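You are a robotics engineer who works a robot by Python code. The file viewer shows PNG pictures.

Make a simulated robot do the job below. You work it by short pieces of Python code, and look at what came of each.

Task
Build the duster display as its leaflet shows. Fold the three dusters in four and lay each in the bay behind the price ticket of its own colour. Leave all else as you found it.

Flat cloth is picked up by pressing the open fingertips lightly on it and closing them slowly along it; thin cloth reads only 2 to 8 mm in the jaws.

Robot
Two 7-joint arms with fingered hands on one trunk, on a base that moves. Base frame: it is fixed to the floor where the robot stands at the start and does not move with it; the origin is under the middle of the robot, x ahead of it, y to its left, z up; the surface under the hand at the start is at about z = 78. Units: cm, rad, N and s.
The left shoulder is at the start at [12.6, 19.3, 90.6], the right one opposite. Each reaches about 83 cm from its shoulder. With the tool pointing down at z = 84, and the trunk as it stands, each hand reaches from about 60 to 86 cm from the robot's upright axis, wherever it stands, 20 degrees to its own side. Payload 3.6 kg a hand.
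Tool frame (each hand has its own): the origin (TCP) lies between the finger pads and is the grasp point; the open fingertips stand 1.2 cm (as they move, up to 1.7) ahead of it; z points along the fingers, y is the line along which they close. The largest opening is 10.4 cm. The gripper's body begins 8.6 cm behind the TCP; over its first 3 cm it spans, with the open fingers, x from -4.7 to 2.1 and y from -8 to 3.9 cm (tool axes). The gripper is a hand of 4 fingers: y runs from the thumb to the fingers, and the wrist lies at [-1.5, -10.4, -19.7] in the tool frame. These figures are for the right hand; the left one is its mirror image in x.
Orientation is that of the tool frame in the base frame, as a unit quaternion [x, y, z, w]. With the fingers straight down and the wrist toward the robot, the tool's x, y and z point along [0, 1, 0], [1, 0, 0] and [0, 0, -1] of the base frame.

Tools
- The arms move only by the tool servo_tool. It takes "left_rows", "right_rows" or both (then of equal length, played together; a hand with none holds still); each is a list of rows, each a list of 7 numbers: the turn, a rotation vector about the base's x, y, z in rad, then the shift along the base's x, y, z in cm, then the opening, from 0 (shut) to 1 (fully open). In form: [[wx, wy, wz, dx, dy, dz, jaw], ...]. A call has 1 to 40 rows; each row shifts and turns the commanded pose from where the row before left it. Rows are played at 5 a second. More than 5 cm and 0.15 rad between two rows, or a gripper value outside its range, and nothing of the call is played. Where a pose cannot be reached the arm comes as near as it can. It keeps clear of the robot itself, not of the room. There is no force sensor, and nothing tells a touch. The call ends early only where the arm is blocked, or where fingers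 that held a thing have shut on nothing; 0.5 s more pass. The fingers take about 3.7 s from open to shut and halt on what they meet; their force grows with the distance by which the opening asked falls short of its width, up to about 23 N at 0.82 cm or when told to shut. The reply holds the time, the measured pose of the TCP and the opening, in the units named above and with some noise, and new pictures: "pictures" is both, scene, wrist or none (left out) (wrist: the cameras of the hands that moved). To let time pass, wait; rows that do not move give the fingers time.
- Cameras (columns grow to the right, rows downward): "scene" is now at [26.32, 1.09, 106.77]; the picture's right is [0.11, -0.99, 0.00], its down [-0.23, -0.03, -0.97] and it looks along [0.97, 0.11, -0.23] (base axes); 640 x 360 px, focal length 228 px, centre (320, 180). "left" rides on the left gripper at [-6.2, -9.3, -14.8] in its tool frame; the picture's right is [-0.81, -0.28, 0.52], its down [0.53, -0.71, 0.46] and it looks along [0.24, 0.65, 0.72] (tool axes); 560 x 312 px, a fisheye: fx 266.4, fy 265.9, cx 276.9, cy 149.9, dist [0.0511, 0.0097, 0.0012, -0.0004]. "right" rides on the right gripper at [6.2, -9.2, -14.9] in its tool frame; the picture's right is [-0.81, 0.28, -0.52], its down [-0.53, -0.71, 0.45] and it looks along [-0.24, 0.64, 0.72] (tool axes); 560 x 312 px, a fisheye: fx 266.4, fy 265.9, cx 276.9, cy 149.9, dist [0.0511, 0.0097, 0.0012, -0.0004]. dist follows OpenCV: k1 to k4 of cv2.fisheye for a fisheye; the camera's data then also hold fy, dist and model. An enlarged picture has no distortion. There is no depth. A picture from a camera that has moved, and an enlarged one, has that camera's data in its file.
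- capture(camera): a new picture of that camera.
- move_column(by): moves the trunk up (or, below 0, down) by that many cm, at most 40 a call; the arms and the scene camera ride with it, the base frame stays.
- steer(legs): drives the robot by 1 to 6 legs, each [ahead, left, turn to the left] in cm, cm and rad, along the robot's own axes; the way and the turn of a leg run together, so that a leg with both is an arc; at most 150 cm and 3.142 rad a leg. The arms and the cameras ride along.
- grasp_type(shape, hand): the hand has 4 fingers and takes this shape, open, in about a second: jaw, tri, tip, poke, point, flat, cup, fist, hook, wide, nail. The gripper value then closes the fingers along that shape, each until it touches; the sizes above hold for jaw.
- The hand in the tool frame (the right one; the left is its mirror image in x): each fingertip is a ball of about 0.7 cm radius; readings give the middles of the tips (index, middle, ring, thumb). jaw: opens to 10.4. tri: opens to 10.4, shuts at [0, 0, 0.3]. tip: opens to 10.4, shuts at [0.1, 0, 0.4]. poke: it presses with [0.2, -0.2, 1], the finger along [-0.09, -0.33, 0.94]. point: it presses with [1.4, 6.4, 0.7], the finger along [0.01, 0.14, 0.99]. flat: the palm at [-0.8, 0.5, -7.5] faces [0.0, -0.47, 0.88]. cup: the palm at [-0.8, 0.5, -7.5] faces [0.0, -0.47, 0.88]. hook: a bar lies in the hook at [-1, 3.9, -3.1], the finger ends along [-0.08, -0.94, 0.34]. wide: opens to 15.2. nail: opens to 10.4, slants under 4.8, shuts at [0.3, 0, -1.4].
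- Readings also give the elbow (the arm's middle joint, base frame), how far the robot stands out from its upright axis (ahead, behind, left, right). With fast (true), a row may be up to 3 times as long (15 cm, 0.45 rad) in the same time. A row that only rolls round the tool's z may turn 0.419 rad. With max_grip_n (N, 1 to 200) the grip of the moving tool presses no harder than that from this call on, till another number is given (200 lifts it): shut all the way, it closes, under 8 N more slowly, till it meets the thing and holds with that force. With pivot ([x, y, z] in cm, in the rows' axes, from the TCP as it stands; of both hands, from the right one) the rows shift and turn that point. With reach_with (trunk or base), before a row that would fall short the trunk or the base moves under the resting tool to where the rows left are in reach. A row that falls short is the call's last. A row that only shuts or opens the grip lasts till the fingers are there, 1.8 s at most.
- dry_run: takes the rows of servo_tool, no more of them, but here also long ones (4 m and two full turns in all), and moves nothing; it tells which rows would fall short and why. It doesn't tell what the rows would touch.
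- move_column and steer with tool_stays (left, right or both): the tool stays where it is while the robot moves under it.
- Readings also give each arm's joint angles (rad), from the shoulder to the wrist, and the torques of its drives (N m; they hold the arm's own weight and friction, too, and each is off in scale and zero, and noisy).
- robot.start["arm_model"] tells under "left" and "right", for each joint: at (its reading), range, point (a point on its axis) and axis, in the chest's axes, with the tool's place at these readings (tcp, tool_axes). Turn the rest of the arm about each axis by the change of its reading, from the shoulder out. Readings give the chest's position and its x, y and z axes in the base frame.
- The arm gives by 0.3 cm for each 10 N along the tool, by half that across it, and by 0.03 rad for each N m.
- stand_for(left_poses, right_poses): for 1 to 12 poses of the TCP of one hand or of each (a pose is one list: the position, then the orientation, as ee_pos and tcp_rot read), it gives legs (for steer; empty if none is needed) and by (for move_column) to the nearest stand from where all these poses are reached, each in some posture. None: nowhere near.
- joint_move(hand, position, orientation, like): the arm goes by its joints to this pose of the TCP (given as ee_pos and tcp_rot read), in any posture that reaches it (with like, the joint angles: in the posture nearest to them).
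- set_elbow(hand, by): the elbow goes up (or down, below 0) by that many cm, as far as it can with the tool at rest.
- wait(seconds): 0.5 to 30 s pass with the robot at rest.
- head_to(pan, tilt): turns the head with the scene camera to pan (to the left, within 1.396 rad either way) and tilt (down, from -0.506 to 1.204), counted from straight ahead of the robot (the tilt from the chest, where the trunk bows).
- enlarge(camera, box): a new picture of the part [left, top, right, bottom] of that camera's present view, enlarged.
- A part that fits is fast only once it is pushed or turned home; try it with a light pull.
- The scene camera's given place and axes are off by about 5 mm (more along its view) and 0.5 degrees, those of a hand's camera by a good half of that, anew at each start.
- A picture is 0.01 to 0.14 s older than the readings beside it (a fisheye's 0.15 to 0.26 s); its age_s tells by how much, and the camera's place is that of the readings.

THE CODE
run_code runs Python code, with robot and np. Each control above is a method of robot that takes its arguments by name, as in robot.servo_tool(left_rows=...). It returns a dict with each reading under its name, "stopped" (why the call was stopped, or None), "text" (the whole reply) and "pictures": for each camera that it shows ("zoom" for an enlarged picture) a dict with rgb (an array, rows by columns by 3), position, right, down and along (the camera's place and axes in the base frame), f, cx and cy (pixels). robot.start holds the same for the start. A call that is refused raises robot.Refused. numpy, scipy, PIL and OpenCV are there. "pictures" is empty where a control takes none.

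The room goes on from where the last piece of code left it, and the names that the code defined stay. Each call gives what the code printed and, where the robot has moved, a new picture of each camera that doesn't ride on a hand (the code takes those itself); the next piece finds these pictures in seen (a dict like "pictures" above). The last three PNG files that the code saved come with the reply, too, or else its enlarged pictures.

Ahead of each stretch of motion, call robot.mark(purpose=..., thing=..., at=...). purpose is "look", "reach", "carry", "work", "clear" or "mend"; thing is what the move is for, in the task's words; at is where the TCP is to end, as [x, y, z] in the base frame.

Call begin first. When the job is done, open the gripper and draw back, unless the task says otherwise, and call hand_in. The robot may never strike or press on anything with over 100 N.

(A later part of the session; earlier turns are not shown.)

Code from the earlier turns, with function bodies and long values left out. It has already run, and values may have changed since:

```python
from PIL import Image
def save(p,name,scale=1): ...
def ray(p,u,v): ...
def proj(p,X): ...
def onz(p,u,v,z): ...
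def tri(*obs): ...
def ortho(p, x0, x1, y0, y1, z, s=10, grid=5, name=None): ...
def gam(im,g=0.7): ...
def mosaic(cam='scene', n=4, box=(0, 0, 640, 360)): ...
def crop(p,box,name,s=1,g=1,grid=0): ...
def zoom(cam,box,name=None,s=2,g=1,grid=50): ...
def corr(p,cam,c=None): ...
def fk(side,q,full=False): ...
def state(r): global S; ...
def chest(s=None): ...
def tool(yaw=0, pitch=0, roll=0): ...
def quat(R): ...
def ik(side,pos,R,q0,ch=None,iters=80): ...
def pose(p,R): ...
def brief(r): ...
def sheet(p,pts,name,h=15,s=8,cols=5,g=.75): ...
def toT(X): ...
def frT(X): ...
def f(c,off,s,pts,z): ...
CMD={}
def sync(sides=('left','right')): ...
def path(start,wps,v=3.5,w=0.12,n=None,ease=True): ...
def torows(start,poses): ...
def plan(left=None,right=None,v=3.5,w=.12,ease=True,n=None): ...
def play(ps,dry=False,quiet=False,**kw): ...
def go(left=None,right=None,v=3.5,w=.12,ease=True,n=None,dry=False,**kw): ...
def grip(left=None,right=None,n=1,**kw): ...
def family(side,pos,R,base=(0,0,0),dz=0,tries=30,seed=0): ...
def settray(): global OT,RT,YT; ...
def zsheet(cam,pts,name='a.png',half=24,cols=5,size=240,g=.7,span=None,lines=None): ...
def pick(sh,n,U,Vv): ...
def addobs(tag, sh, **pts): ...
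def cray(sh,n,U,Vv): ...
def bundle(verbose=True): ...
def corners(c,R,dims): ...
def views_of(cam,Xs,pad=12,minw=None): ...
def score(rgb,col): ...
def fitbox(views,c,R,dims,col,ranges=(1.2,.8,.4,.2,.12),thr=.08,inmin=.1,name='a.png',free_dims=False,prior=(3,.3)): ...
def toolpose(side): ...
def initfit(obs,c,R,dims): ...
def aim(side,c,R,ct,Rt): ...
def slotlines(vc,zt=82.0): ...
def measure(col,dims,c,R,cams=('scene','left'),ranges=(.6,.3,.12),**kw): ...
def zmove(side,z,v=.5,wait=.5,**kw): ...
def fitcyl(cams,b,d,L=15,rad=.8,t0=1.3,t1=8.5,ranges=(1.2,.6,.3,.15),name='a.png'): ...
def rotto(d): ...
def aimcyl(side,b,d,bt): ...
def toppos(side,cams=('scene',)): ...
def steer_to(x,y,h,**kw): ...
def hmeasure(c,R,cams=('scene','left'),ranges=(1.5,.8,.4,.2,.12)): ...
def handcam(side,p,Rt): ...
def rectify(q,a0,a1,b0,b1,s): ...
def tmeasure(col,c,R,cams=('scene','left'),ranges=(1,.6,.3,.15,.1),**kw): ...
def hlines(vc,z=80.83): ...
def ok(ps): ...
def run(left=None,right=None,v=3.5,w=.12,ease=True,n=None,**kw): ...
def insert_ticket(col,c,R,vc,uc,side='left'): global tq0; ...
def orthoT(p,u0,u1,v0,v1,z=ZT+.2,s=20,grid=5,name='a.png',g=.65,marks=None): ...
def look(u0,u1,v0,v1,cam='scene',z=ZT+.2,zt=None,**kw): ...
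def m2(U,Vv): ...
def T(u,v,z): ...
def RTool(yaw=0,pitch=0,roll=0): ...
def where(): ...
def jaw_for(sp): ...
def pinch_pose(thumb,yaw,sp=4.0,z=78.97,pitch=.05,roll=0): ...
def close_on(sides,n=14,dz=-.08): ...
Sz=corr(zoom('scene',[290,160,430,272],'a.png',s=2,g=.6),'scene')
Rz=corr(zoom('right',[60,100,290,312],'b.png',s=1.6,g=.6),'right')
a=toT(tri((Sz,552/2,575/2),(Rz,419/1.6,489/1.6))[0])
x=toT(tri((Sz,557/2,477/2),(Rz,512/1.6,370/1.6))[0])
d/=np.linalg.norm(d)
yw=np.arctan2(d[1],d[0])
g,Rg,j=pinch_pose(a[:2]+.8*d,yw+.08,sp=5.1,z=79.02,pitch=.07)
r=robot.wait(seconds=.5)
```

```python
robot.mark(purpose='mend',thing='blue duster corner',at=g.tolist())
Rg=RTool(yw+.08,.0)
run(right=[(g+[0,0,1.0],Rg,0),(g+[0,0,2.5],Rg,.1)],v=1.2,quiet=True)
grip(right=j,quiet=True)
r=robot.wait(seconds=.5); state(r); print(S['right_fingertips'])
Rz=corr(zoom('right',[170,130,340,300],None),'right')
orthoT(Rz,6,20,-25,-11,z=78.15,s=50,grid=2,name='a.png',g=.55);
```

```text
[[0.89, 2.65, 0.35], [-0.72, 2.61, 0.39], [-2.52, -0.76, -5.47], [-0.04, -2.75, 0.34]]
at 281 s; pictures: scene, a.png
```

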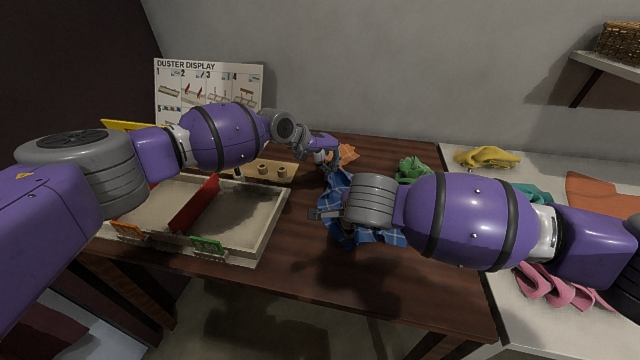

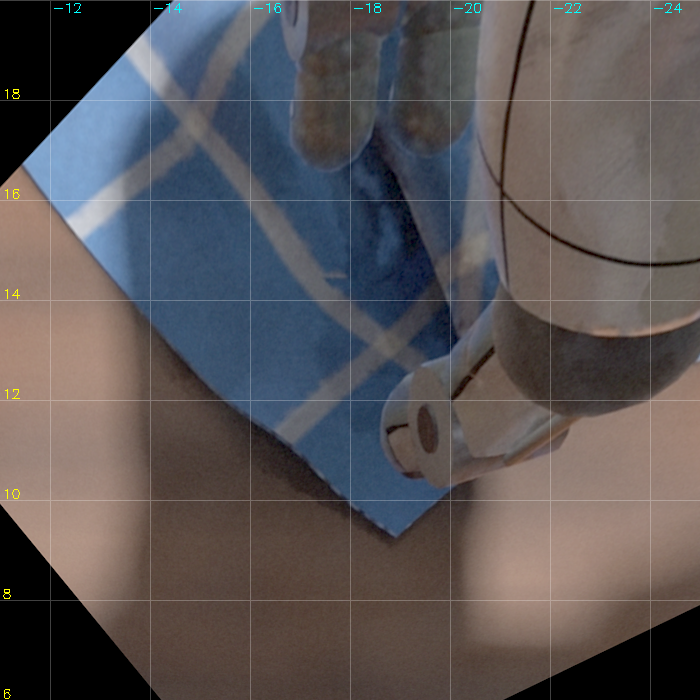

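```python
g,Rg,j=pinch_pose((10.35,-18.7),.2,sp=5.3,z=79.18,pitch=0.0)
run(right=[(g+[0,0,1.2],Rg,j),(g,Rg,j)],v=.7,w=.1); print(S['right_fingertips'])
def snap(side,X,span=7,size=420):
    zsheet(side,{'t':X},'tmp.png',size=size,span=span,g=.55); return np.array(Image.open('tmp.png'))
ims=[snap('right',g)]
for jj in([j-.035,j-.035,j-.07,j-.07,j-.105,j-.105],[j-.14,j-.14,j-.175,j-.175,j-.21,j-.21]):
    play({'right':[(g,Rg,x) for x in jj]},max_grip_n=14); print(S['right_fingertips']); ims.append(snap('right',g))
save(np.hstack(ims),'a.png')
```

```text
right t 282.1 pos [58.25, -16.37, 79.26] err [0.03 0.02 0.08] [ 0.001 -0.001 -0.004] w 4.03 elbow [37.9, -45.8, 103.4] q [ 1.8   0.39 -1.64  1.76 -2.52  1.24 -1.8 ]
[[0.92, 2.63, 0.39], [-0.82, 2.79, 0.44], [-2.52, -0.76, -5.47], [-0.18, -2.83, 0.28]]
right t 284.7 pos [58.21, -16.38, 79.22] err [-0.01  0.01  0.04] [ 0.003  0.    -0.004] w 2.41 elbow [37.9, -45.8, 103.4] q [ 1.8   0.39 -1.64  1.76 -2.52  1.25 -1.8 ]
[[0.81, 1.69, 0.26], [-0.94, 1.93, 0.36], [-2.51, -0.56, -6.1], [0.01, -1.65, 0.14]]
right t 286.4 pos [58.19, -16.37, 79.2] err [-0.03  0.02  0.02] [ 0.003  0.    -0.004] w 1.4 elbow [37.9, -45.8, 103.4] q [ 1.8   0.39 -1.64  1.76 -2.52  1.25 -1.8 ]
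[[0.8, 1.31, 0.31], [-0.87, 1.4, 0.26], [-2.53, -0.68, -6.29], [0.14, -1.14, 0.13]]
at 286 s; pictures: scene, tmp.png, a.png
```

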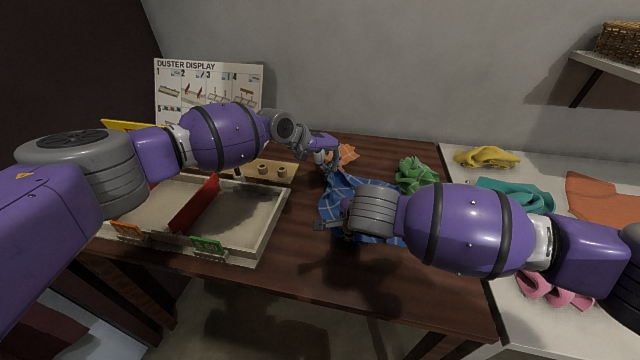

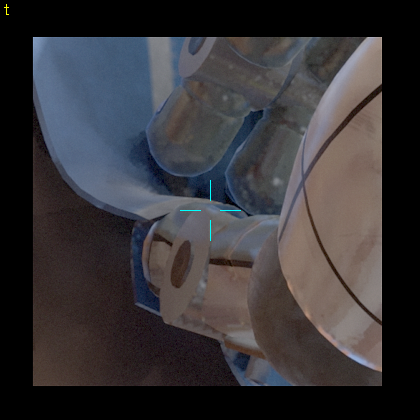

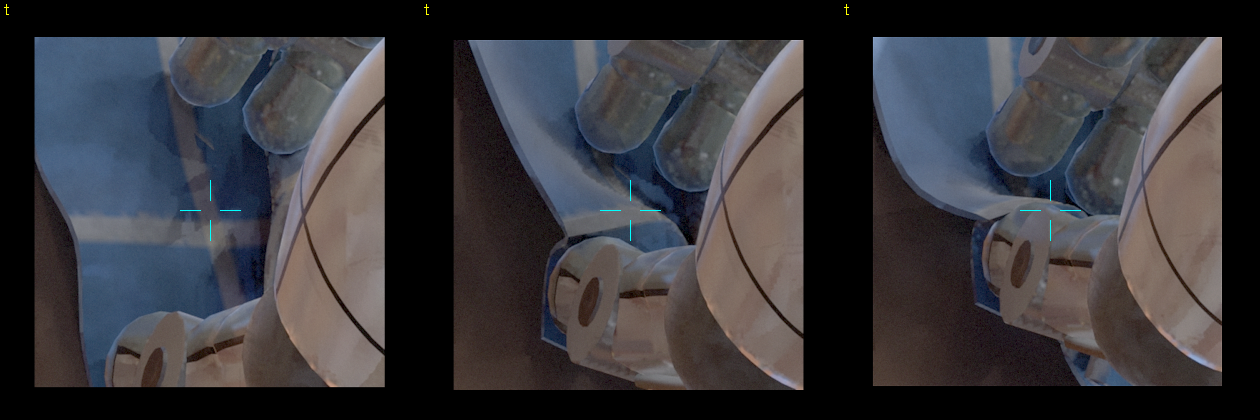

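```python
play({'right':[(g-[0,0,.05],Rg,.1),(g-[0,0,.08],Rg,0),(g-[0,0,.08],Rg,0)]},max_grip_n=14); print(S['right_fingertips'])
robot.mark(purpose='work',thing='blue duster',at=T(14,-30,108).tolist())
run(right=[(g+[0,0,3],Rg),(T(14,-20,88),RTool(.3,.05))],left=[(T(29,-10.5,87),RTool(-.7,.15)),(T(28,-10,90),RTool(-.7,.1))],v=1.6)
where()
if min(S['left_gripper_width'],S['right_gripper_width'])>.3:
    run(right=[(T(14,-25,99),RTool(.5,.05)),(T(14,-30,108),RTool(.7,.05))],left=[(T(22,-10,100),RTool(-.7,.05)),(T(14,-10.5,108),RTool(-.7,.05))],v=2.2)
r=robot.wait(seconds=.8); state(r); where()
Sz=corr(zoom('scene',[240,60,480,272],'b.png',s=2,g=.6),'scene')
```

```text
right t 287.6 pos [58.21, -16.37, 79.17] err [-0.01  0.02  0.07] [ 0.003  0.    -0.004] w 0.73 elbow [37.9, -45.8, 103.4] q [ 1.8   0.39 -1.64  1.75 -2.52  1.24 -1.8 ]
[[0.85, 0.89, 0.32], [-0.9, 0.86, 0.13], [-2.49, -0.34, -6.6], [0.07, -0.4, 0.09]]
left t 289.7 pos [73.95, -9.61, 89.96] err [ 0.03 -0.07 -0.04] [-0.003 -0.003 -0.   ] w 0.87 elbow [42.3, 16.4, 110.8] q [ 2.04  0.58 -1.6   1.19  1.63 -0.74 -0.13]
right t 289.7 pos [59.04, -18.31, 87.96] err [-0.07 -0.01 -0.04] [ 0.     0.002 -0.005] w 0.56 elbow [37.5, -49.0, 108.1] q [ 1.95  0.51 -1.56  1.88 -2.37  1.25 -1.95]
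left [ 28.04 -10.07  89.96] w 0.87 elbow [ -5.72  13.14 110.8 ]
right [ 13.93 -20.01  87.96] w 0.56 elbow [ -4.9  -52.43 108.1 ]
left t 293.0 pos [59.93, -8.82, 107.99] err [ 0.    0.02 -0.01] [-0.001 -0.001  0.002] w 0.81 elbow [37.0, 23.6, 120.3] q [ 2.44  0.84 -1.55  1.79  1.65 -1.11  0.31]
right t 293.0 pos [58.26, -28.2, 107.97] err [ 0.    0.07 -0.03] [ 0.004 -0.001 -0.004] w 0.56 elbow [31.99, -56.5, 117.0] q [ 2.26  0.8  -1.3   1.8  -1.61  1.25 -2.79]
left [ 14.01 -10.49 107.99] w 0.81 elbow [-11.61  19.76 120.3 ]
right [ 13.99 -29.92 107.94] w 0.56 elbow [ -9.74 -60.38 116.9 ]
at 295 s; pictures: scene, b.png
```

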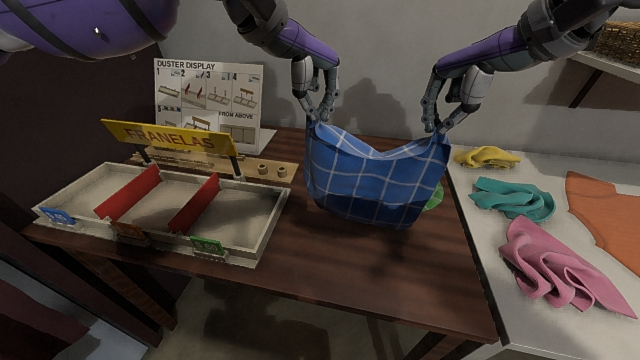

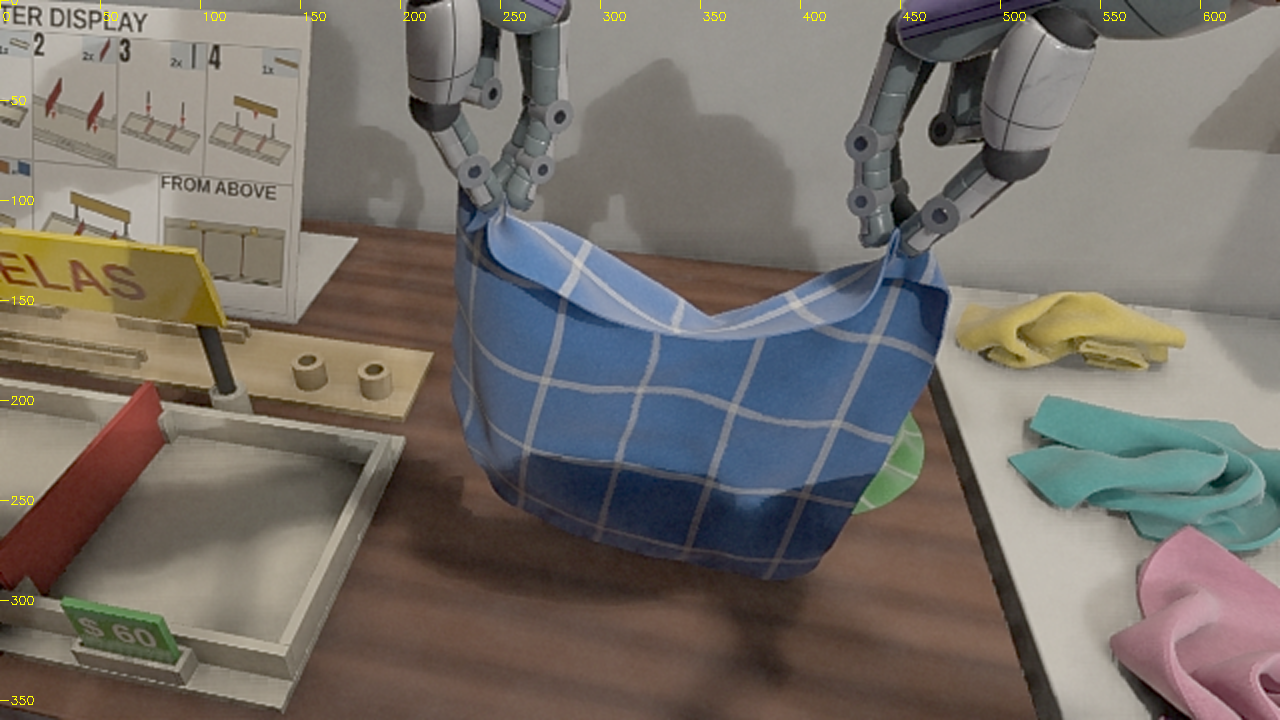

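```python
run(right=[(T(12,-31.5,108),RTool(.7,.05))],left=[(T(12,-8.7,108),RTool(-.7,.05))],v=1)
r=robot.wait(seconds=1); state(r); where()
Sz=corr(zoom('scene',[240,60,480,272],'a.png',s=2,g=.6),'scene')
save(gam(robot.capture(camera='left')['pictures']['left']['rgb'],.6),'b.png',2)
save(gam(robot.capture(camera='right')['pictures']['right']['rgb'],.6),'c.png',2)
```

```text
left t 297.1 pos [58.12, -6.94, 107.96] err [ 0.03 -0.06 -0.04] [-0.001 -0.001  0.002] w 0.81 elbow [35.4, 25.5, 119.9] q [ 2.45  0.92 -1.53  1.88  1.65 -1.13  0.32]
right t 297.1 pos [56.06, -29.51, 107.99] err [-0.07  0.08 -0.01] [ 0.001 -0.002 -0.004] w 0.56 elbow [30.2, -58.1, 116.7] q [ 2.25  0.87 -1.28  1.89 -1.6   1.26 -2.78]
left [ 12.03  -8.67 107.95] w 0.81 elbow [-13.38  21.61 119.9 ]
right [ 11.96 -31.41 107.93] w 0.56 elbow [-11.3  -62.02 116.7 ]
at 299 s; pictures: scene, a.png, b.png, c.png
```

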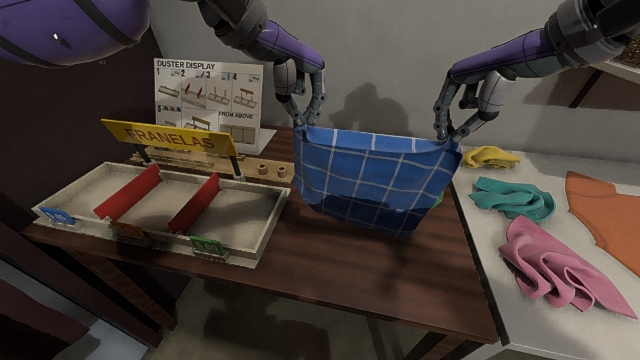

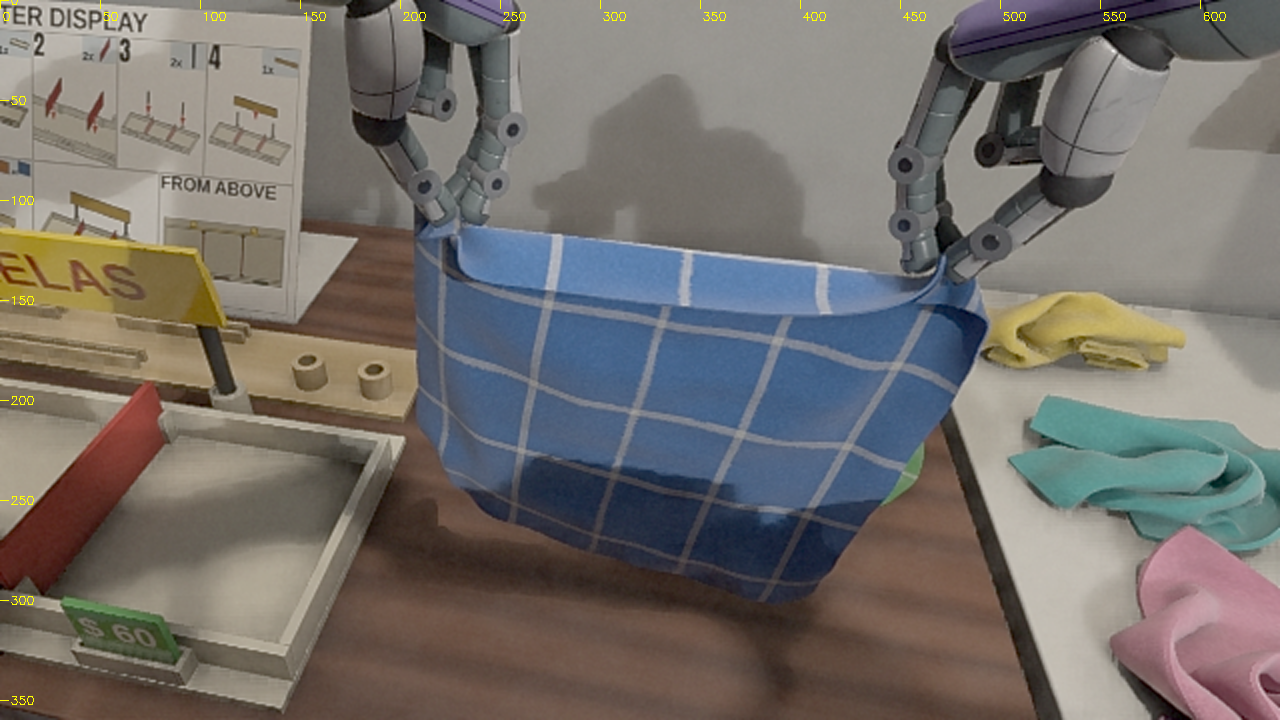

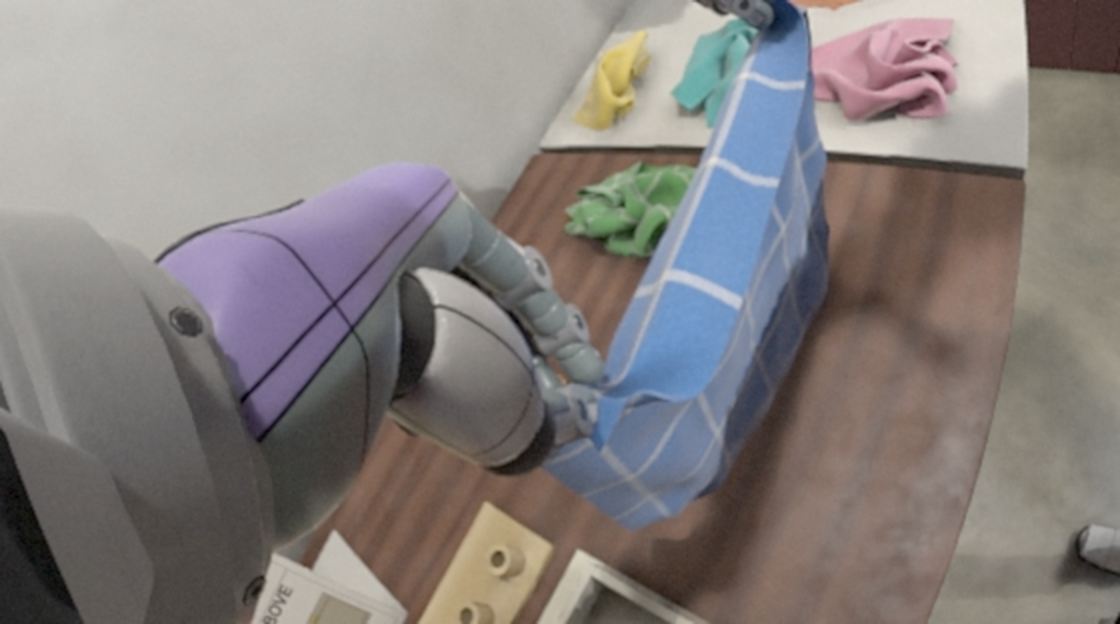

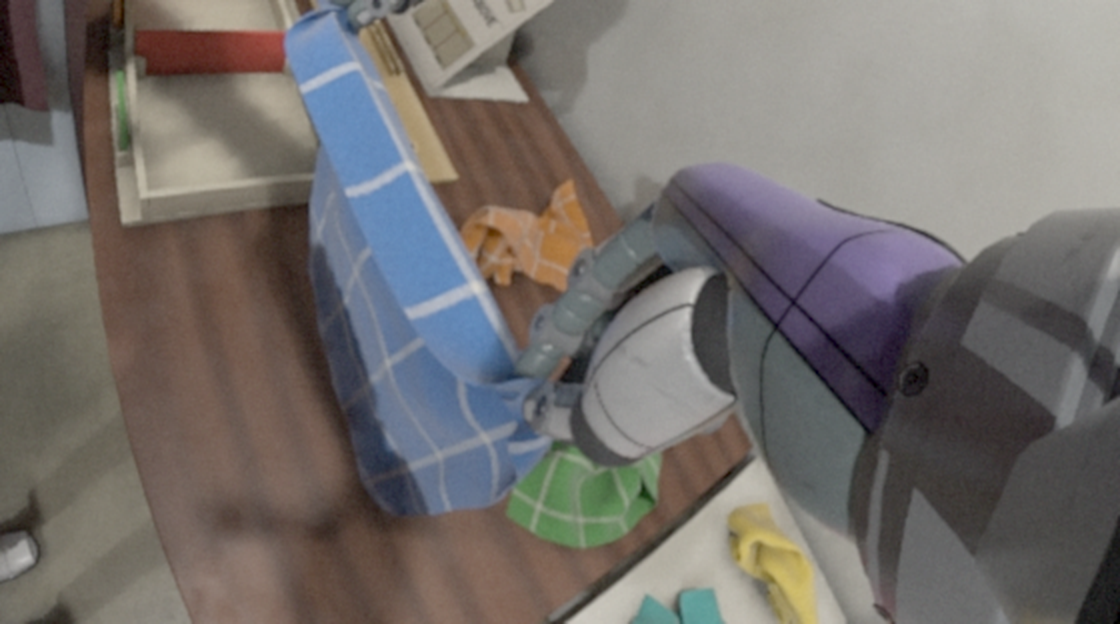

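```python
vl,vr=-8.8,-31.3
robot.mark(purpose='work',thing='blue duster',at=T(25,vl,85).tolist())
def both(pts,yl=-.1,yr=.1):
    return dict(left=[(T(u,vl,z),RTool(yl,p)) for u,z,p in pts],right=[(T(u,vr,z),RTool(yr,p)) for u,z,p in pts])
run(**both([(0,108,0.0)]),v=2,w=.1)
r=robot.wait(seconds=1); state(r); where()
Sz=corr(zoom('scene',[230,90,520,330],'a.png',s=2,g=.6),'scene')
save(gam(robot.capture(camera='left')['pictures']['left']['rgb'],.6),'b.png',1.5)
save(gam(robot.capture(camera='right')['pictures']['right']['rgb'],.6),'c.png',1.5)
```

```text
left t 300.6 pos [46.19, -5.93, 108.0] err [ 0.07  0.02 -0.  ] [-0.001  0.004 -0.004] w 0.81 elbow [33.5, 26.0, 123.2] q [ 2.63  0.93 -1.51  2.37  1.5  -1.53  1.35]
right t 300.6 pos [44.17, -28.34, 107.93] err [-0.03  0.02 -0.07] [ 0.004 -0.001  0.001] w 0.56 elbow [29.2, -57.9, 120.8] q [ 2.45  0.87 -1.31  2.37 -1.68  1.66 -1.75]
left [  0.07  -8.79 108.  ] w 0.81 elbow [-15.31  21.95 123.2 ]
right [ -0.01 -31.31 107.94] w 0.56 elbow [-12.41 -62.01 120.8 ]
at 303 s; pictures: scene, a.png, b.png, c.png
```

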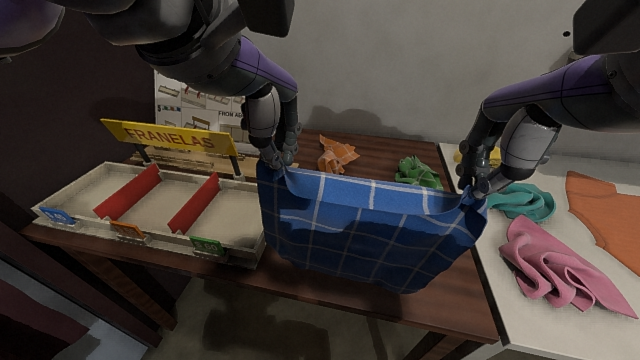

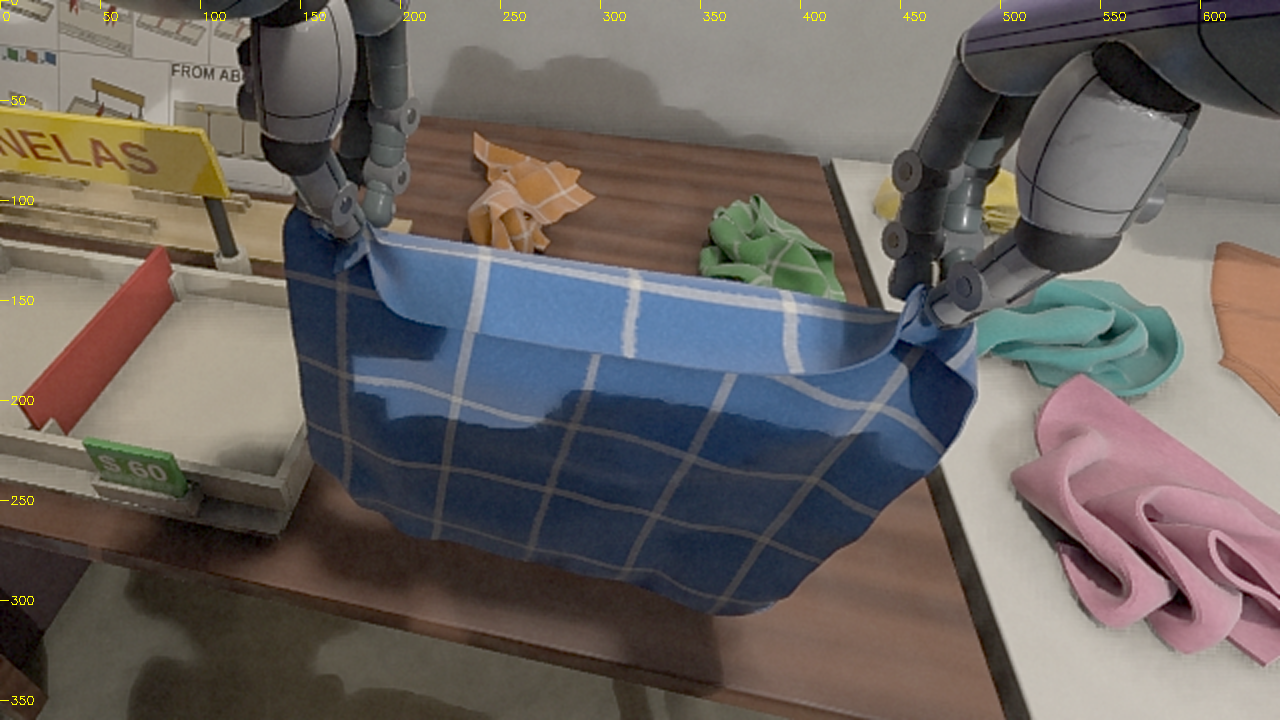

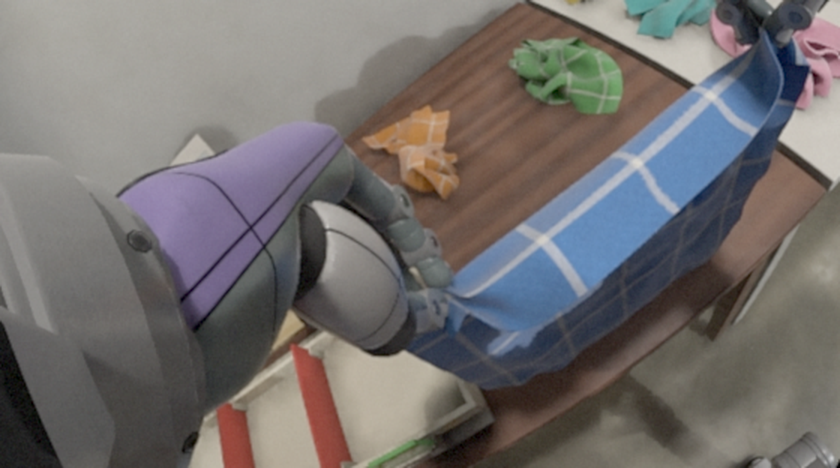

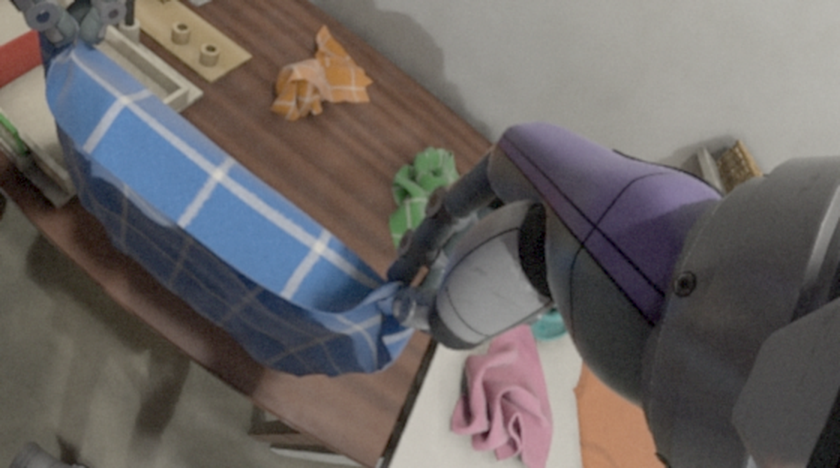

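```python
pts=[(-5,108,-.25),(-8,105,-.42),(-8.5,98,-.45)]
ps=plan(**both(pts),v=1.6,w=.1); print(ok(ps))
if ok(ps):
    play(ps); r=robot.wait(seconds=.8); state(r); where()
    Sz=corr(zoom('scene',[200,120,560,360],'a.png',s=2,g=.6),'scene')
    save(gam(robot.capture(camera='left')['pictures']['left']['rgb'],.6),'b.png',1.5)
    save(gam(robot.capture(camera='right')['pictures']['right']['rgb'],.6),'c.png',1.5)
```

```text
True
left t 305.8 pos [37.67, -5.24, 97.95] err [ 0.02 -0.02 -0.05] [-0.004 -0.001 -0.002] w 0.81 elbow [35.5, 25.4, 119.9] q [ 2.47  0.91 -1.62  2.45  1.69 -1.52  1.43]
right t 305.8 pos [35.67, -27.59, 97.98] err [-0.06  0.05 -0.02] [-0.003 -0.001  0.002] w 0.56 elbow [30.8, -57.5, 117.2] q [ 2.3   0.85 -1.44  2.44 -1.48  1.64 -1.65]
left [-8.48 -8.82 97.99] w 0.81 elbow [-13.27  21.52 119.9 ]
right [ -8.57 -31.26  98.  ] w 0.56 elbow [-10.85 -61.48 117.3 ]
at 307 s; pictures: scene, a.png, b.png, c.png
```

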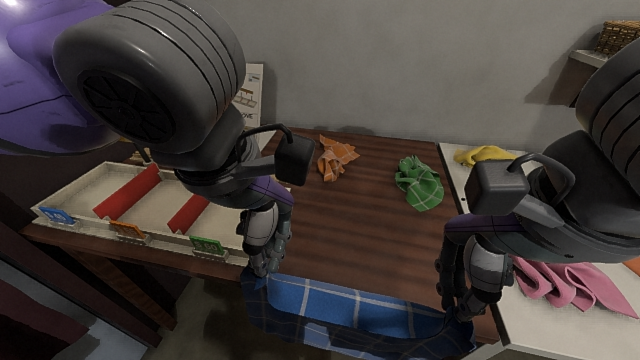

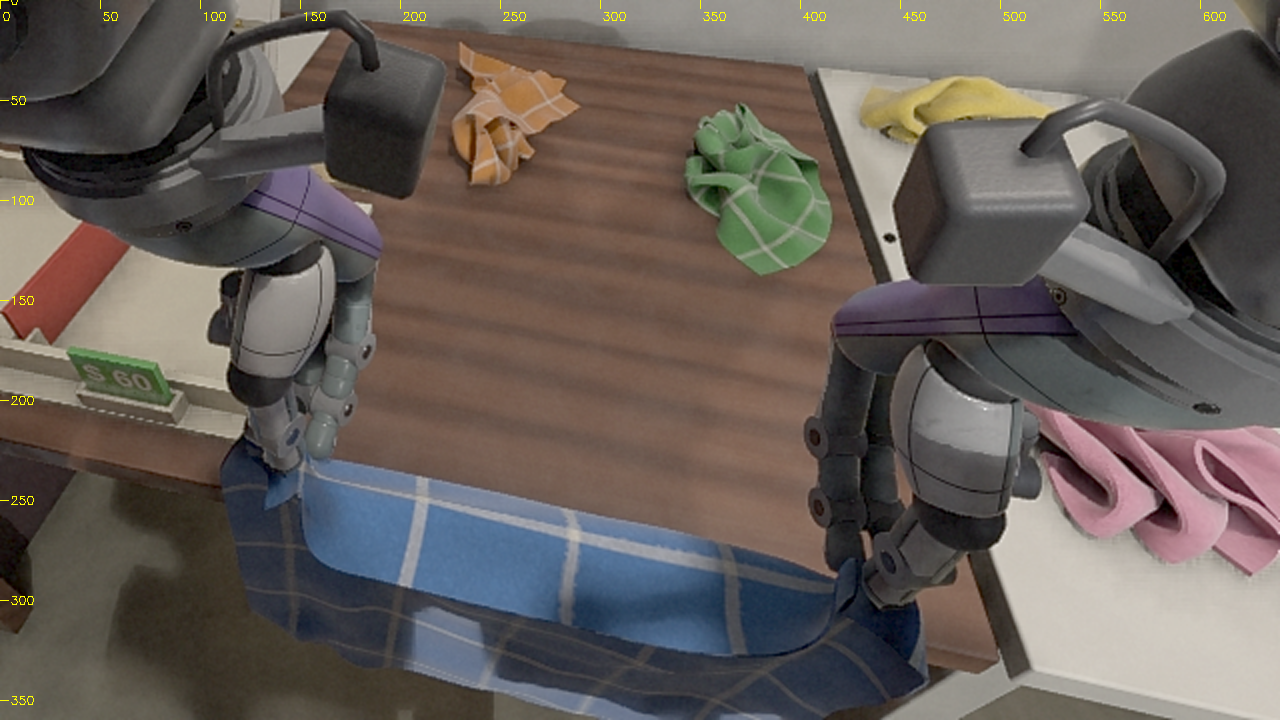

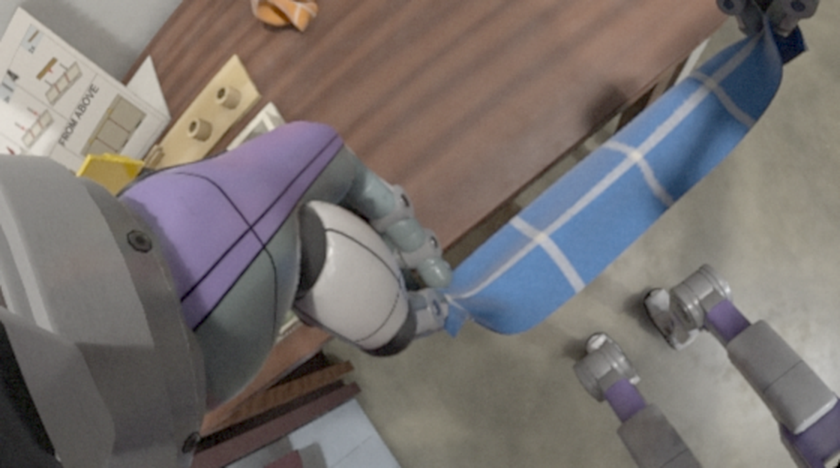

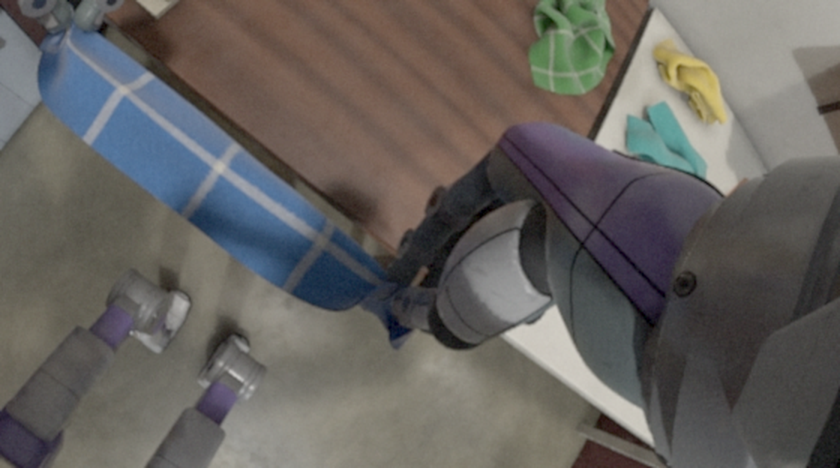

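```python
p=robot.capture(camera='scene')['pictures']['scene']; save(p,'a.png',2)
l=robot.capture(camera='left')['pictures']['left']; r_=robot.capture(camera='right')['pictures']['right']
save(np.hstack([gam(l['rgb']),gam(r_['rgb'])]),'b.png',1.3)
```

```text
at 307 s; pictures: a.png, b.png
```

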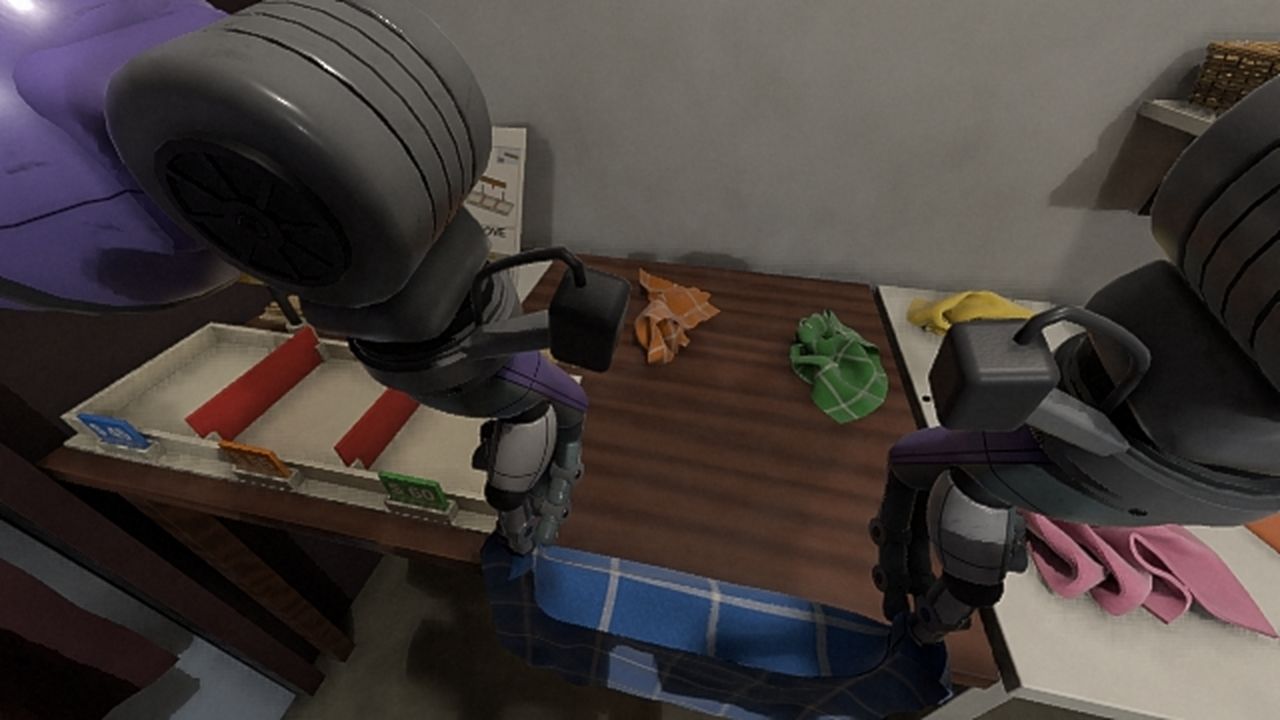

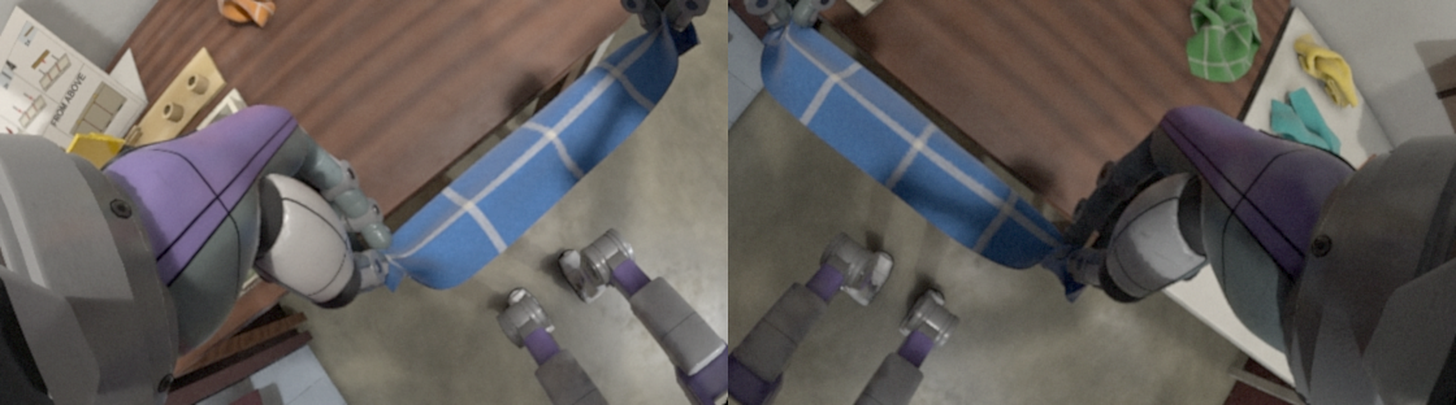

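```python
vl,vr=-7.8,-30.3
robot.mark(purpose='work',thing='blue duster',at=T(26,-19,84).tolist())
r=run(**both([(0,96,-.25),(12,90.5,-.05),(26,84,.1)]),v=2.2,max_grip_n=14)
state(robot.wait(seconds=.5)); where()
p=robot.capture(camera='scene')['pictures']['scene']; save(p,'a.png',2)
l=robot.capture(camera='left')['pictures']['left']; r_=robot.capture(camera='right')['pictures']['right']
save(np.hstack([gam(l['rgb']),gam(r_['rgb'])]),'b.png',1.3)
q=look(-6,32,-42,2,name='c.png')
```

```text
left t 311.5 pos [72.14, -7.21, 84.0] err [ 0.03 -0.03 -0.  ] [ 0.002  0.006 -0.004] w 0.81 elbow [41.8, 17.4, 110.3] q [ 2.05  0.61 -1.8   1.46  0.87 -0.84  1.1 ]
right t 311.5 pos [70.13, -29.56, 84.02] err [-0.06  0.03  0.02] [-0.001 -0.005 -0.   ] w 0.56 elbow [36.7, -50.4, 107.9] q [ 1.95  0.56 -1.65  1.46 -2.36  0.95 -2.04]
left [26.02 -7.82 84.  ] w 0.81 elbow [ -6.31  14.09 110.3 ]
right [ 25.93 -30.27  84.02] w 0.56 elbow [ -5.58 -53.9  107.9 ]
at 312 s; pictures: scene, a.png, b.png, c.png
```

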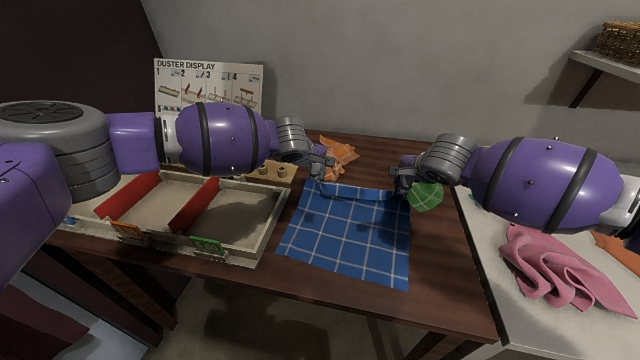

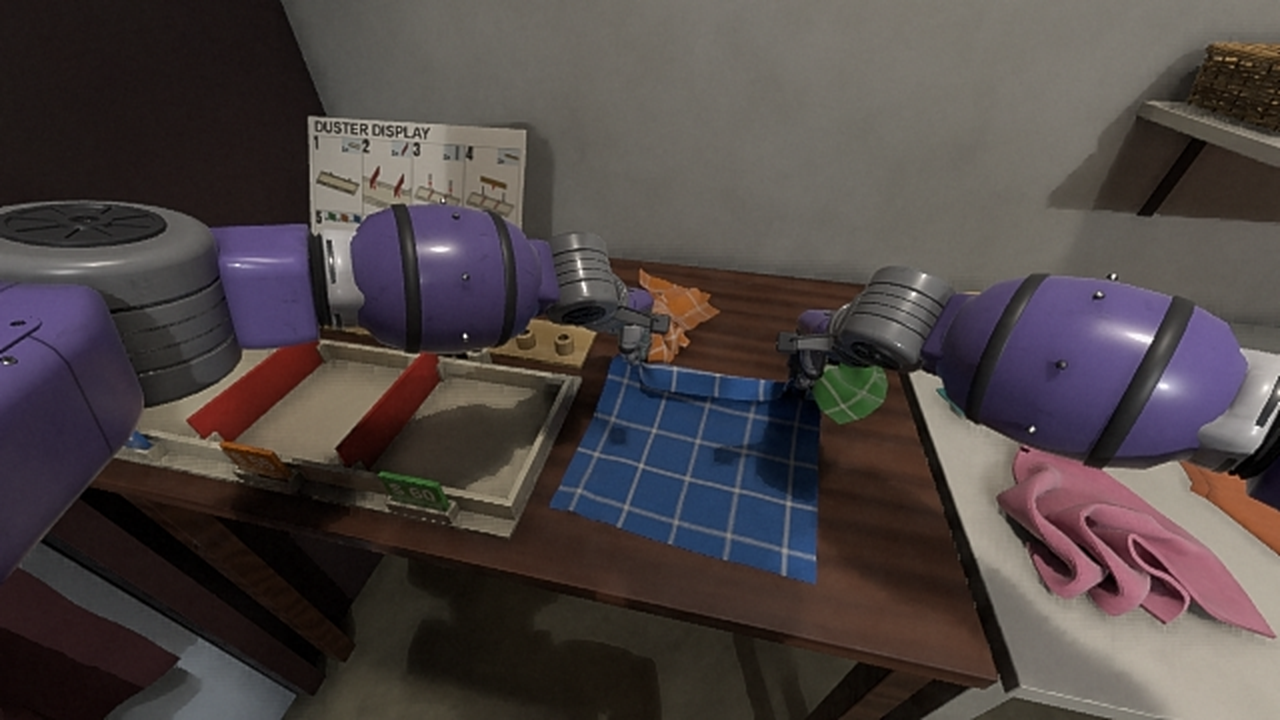

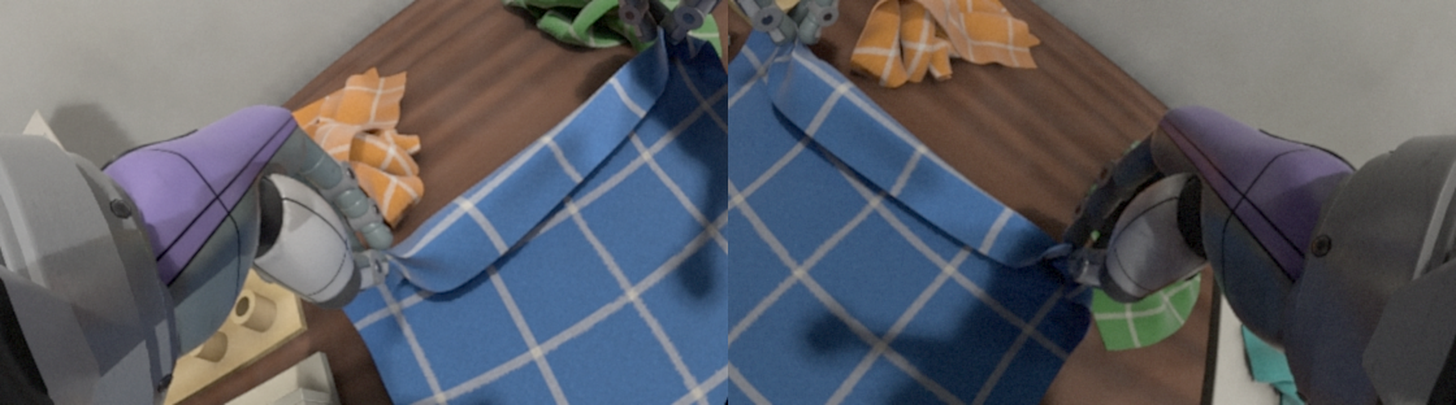

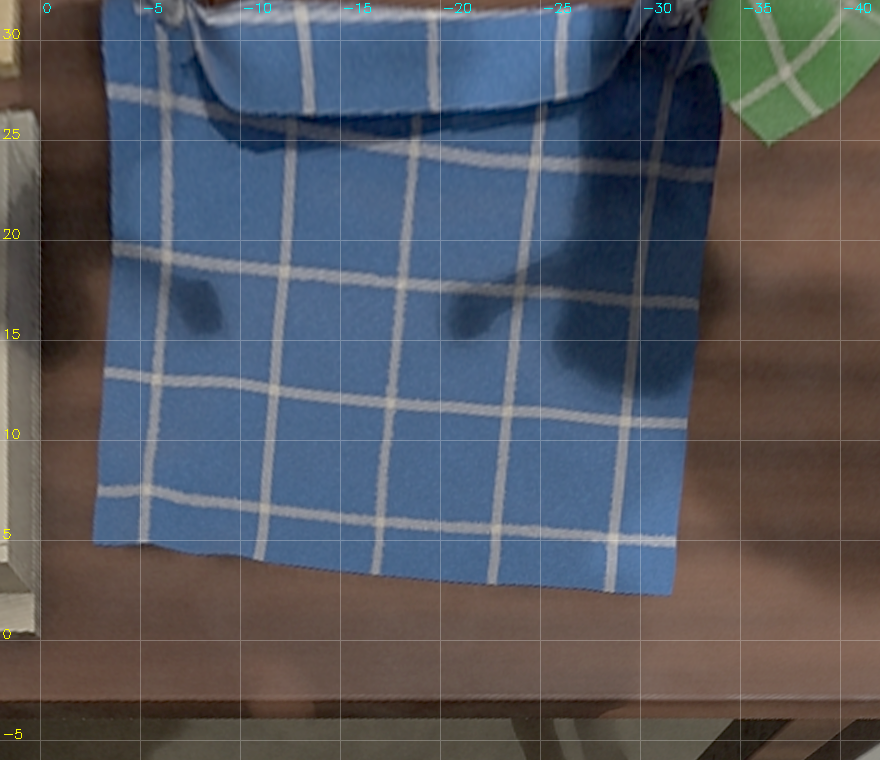

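```python
ims=[]
for cam in('left','right'):
    row=[]
    for s in('left','right'):
        row.append(snap(cam,np.array(S[s+'_ee_pos'])-[0,0,1],span=12,size=500))
    ims.append(np.hstack(row))
save(np.vstack(ims),'a.png')
z=zoom('scene',[290,160,430,240],'b.png',s=2,g=.6)
```

```text
at 312 s; pictures: tmp.png, a.png, b.png
```

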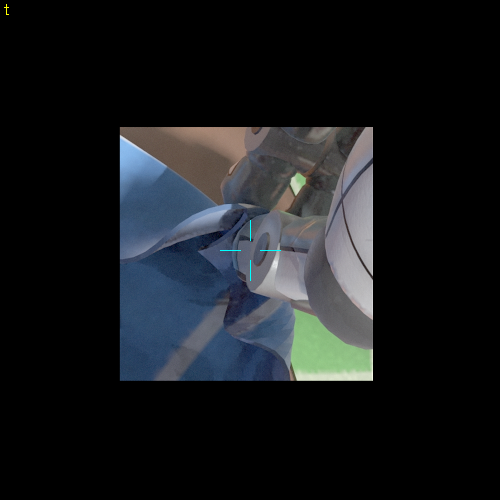

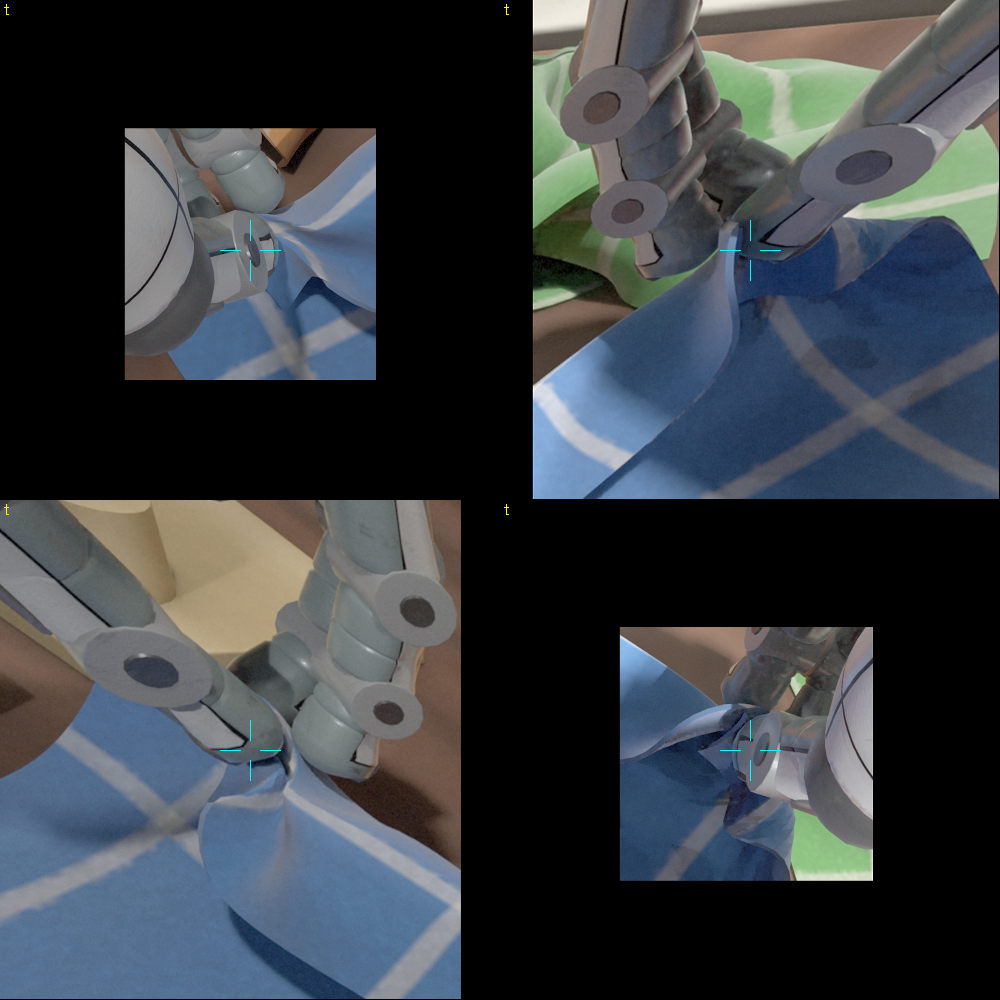

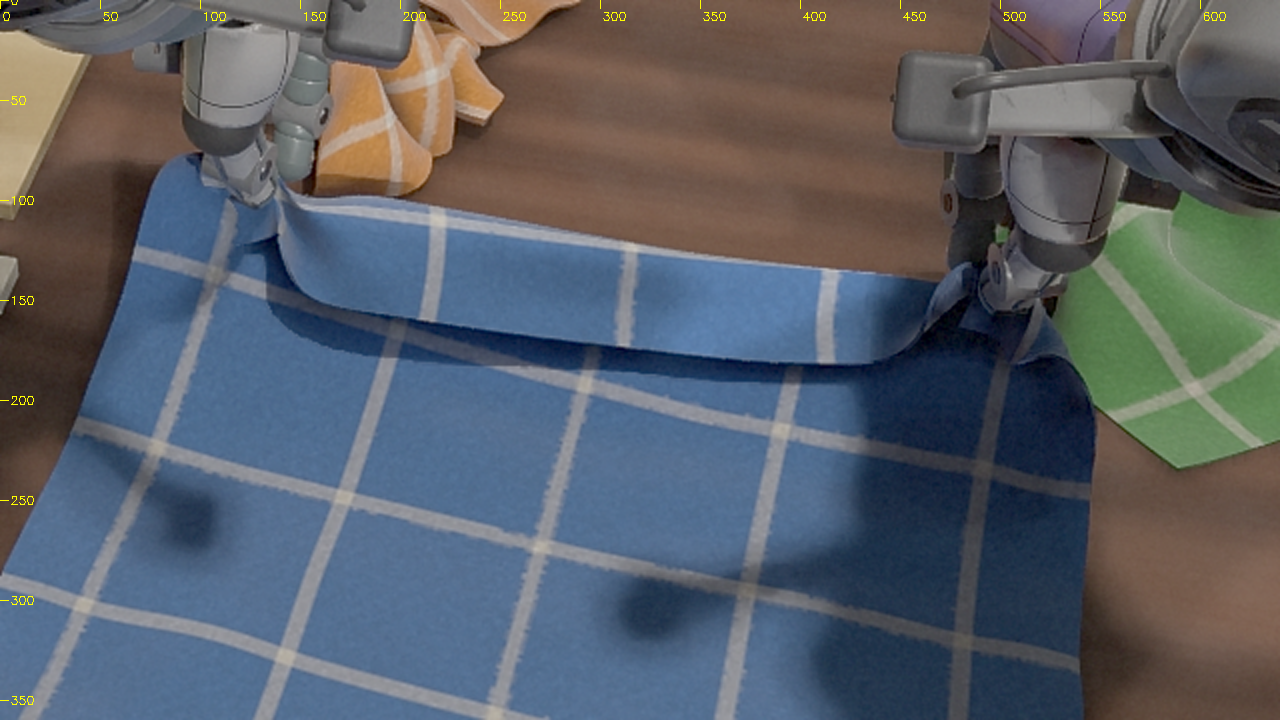

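```python
robot.mark(purpose='work',thing='blue duster (first fold)',at=T(9,-18,81).tolist())
r=run(left=[(T(19.5,-7.3,86),RTool(-.15,.05)),(T(14,-6.9,84.3),RTool(-.22,0)),(T(11,-6.7,81),RTool(-.3,0))],
      right=[(T(17.5,-29.6,87),RTool(.08,.05)),(T(11,-29.1,84.8),RTool(.08,0)),(T(7.4,-28.8,81),RTool(.1,0))],v=1.6,max_grip_n=14)
state(robot.wait(seconds=.5)); where()
def cams(name='b.png'):
    l=robot.capture(camera='left')['pictures']['left']; r_=robot.capture(camera='right')['pictures']['right']
    save(np.hstack([gam(l['rgb']),gam(r_['rgb'])]),name,1.3)
cams()
q=look(-4,26,-40,2,name='c.png',s=24,z=78.4)
```

```text
left t 316.0 pos [57.25, -4.83, 81.01] err [-0.01 -0.03  0.01] [-0.001  0.002 -0.001] w 0.81 elbow [36.5, 25.3, 110.1] q [ 2.03  0.91 -1.88  2.02  0.74 -0.9   1.15]
right t 316.0 pos [51.72, -26.49, 80.97] err [-0.06  0.02 -0.03] [ 0.001 -0.001  0.001] w 0.53 elbow [32.6, -55.2, 106.3] q [ 1.87  0.75 -1.72  2.15 -2.56  1.3  -1.65]
left [11.   -6.72 81.02] w 0.81 elbow [-12.26  21.51 110.1 ]
right [  7.34 -28.75  81.01] w 0.53 elbow [ -9.16 -59.02 106.3 ]
at 317 s; pictures: scene, b.png, c.png
```

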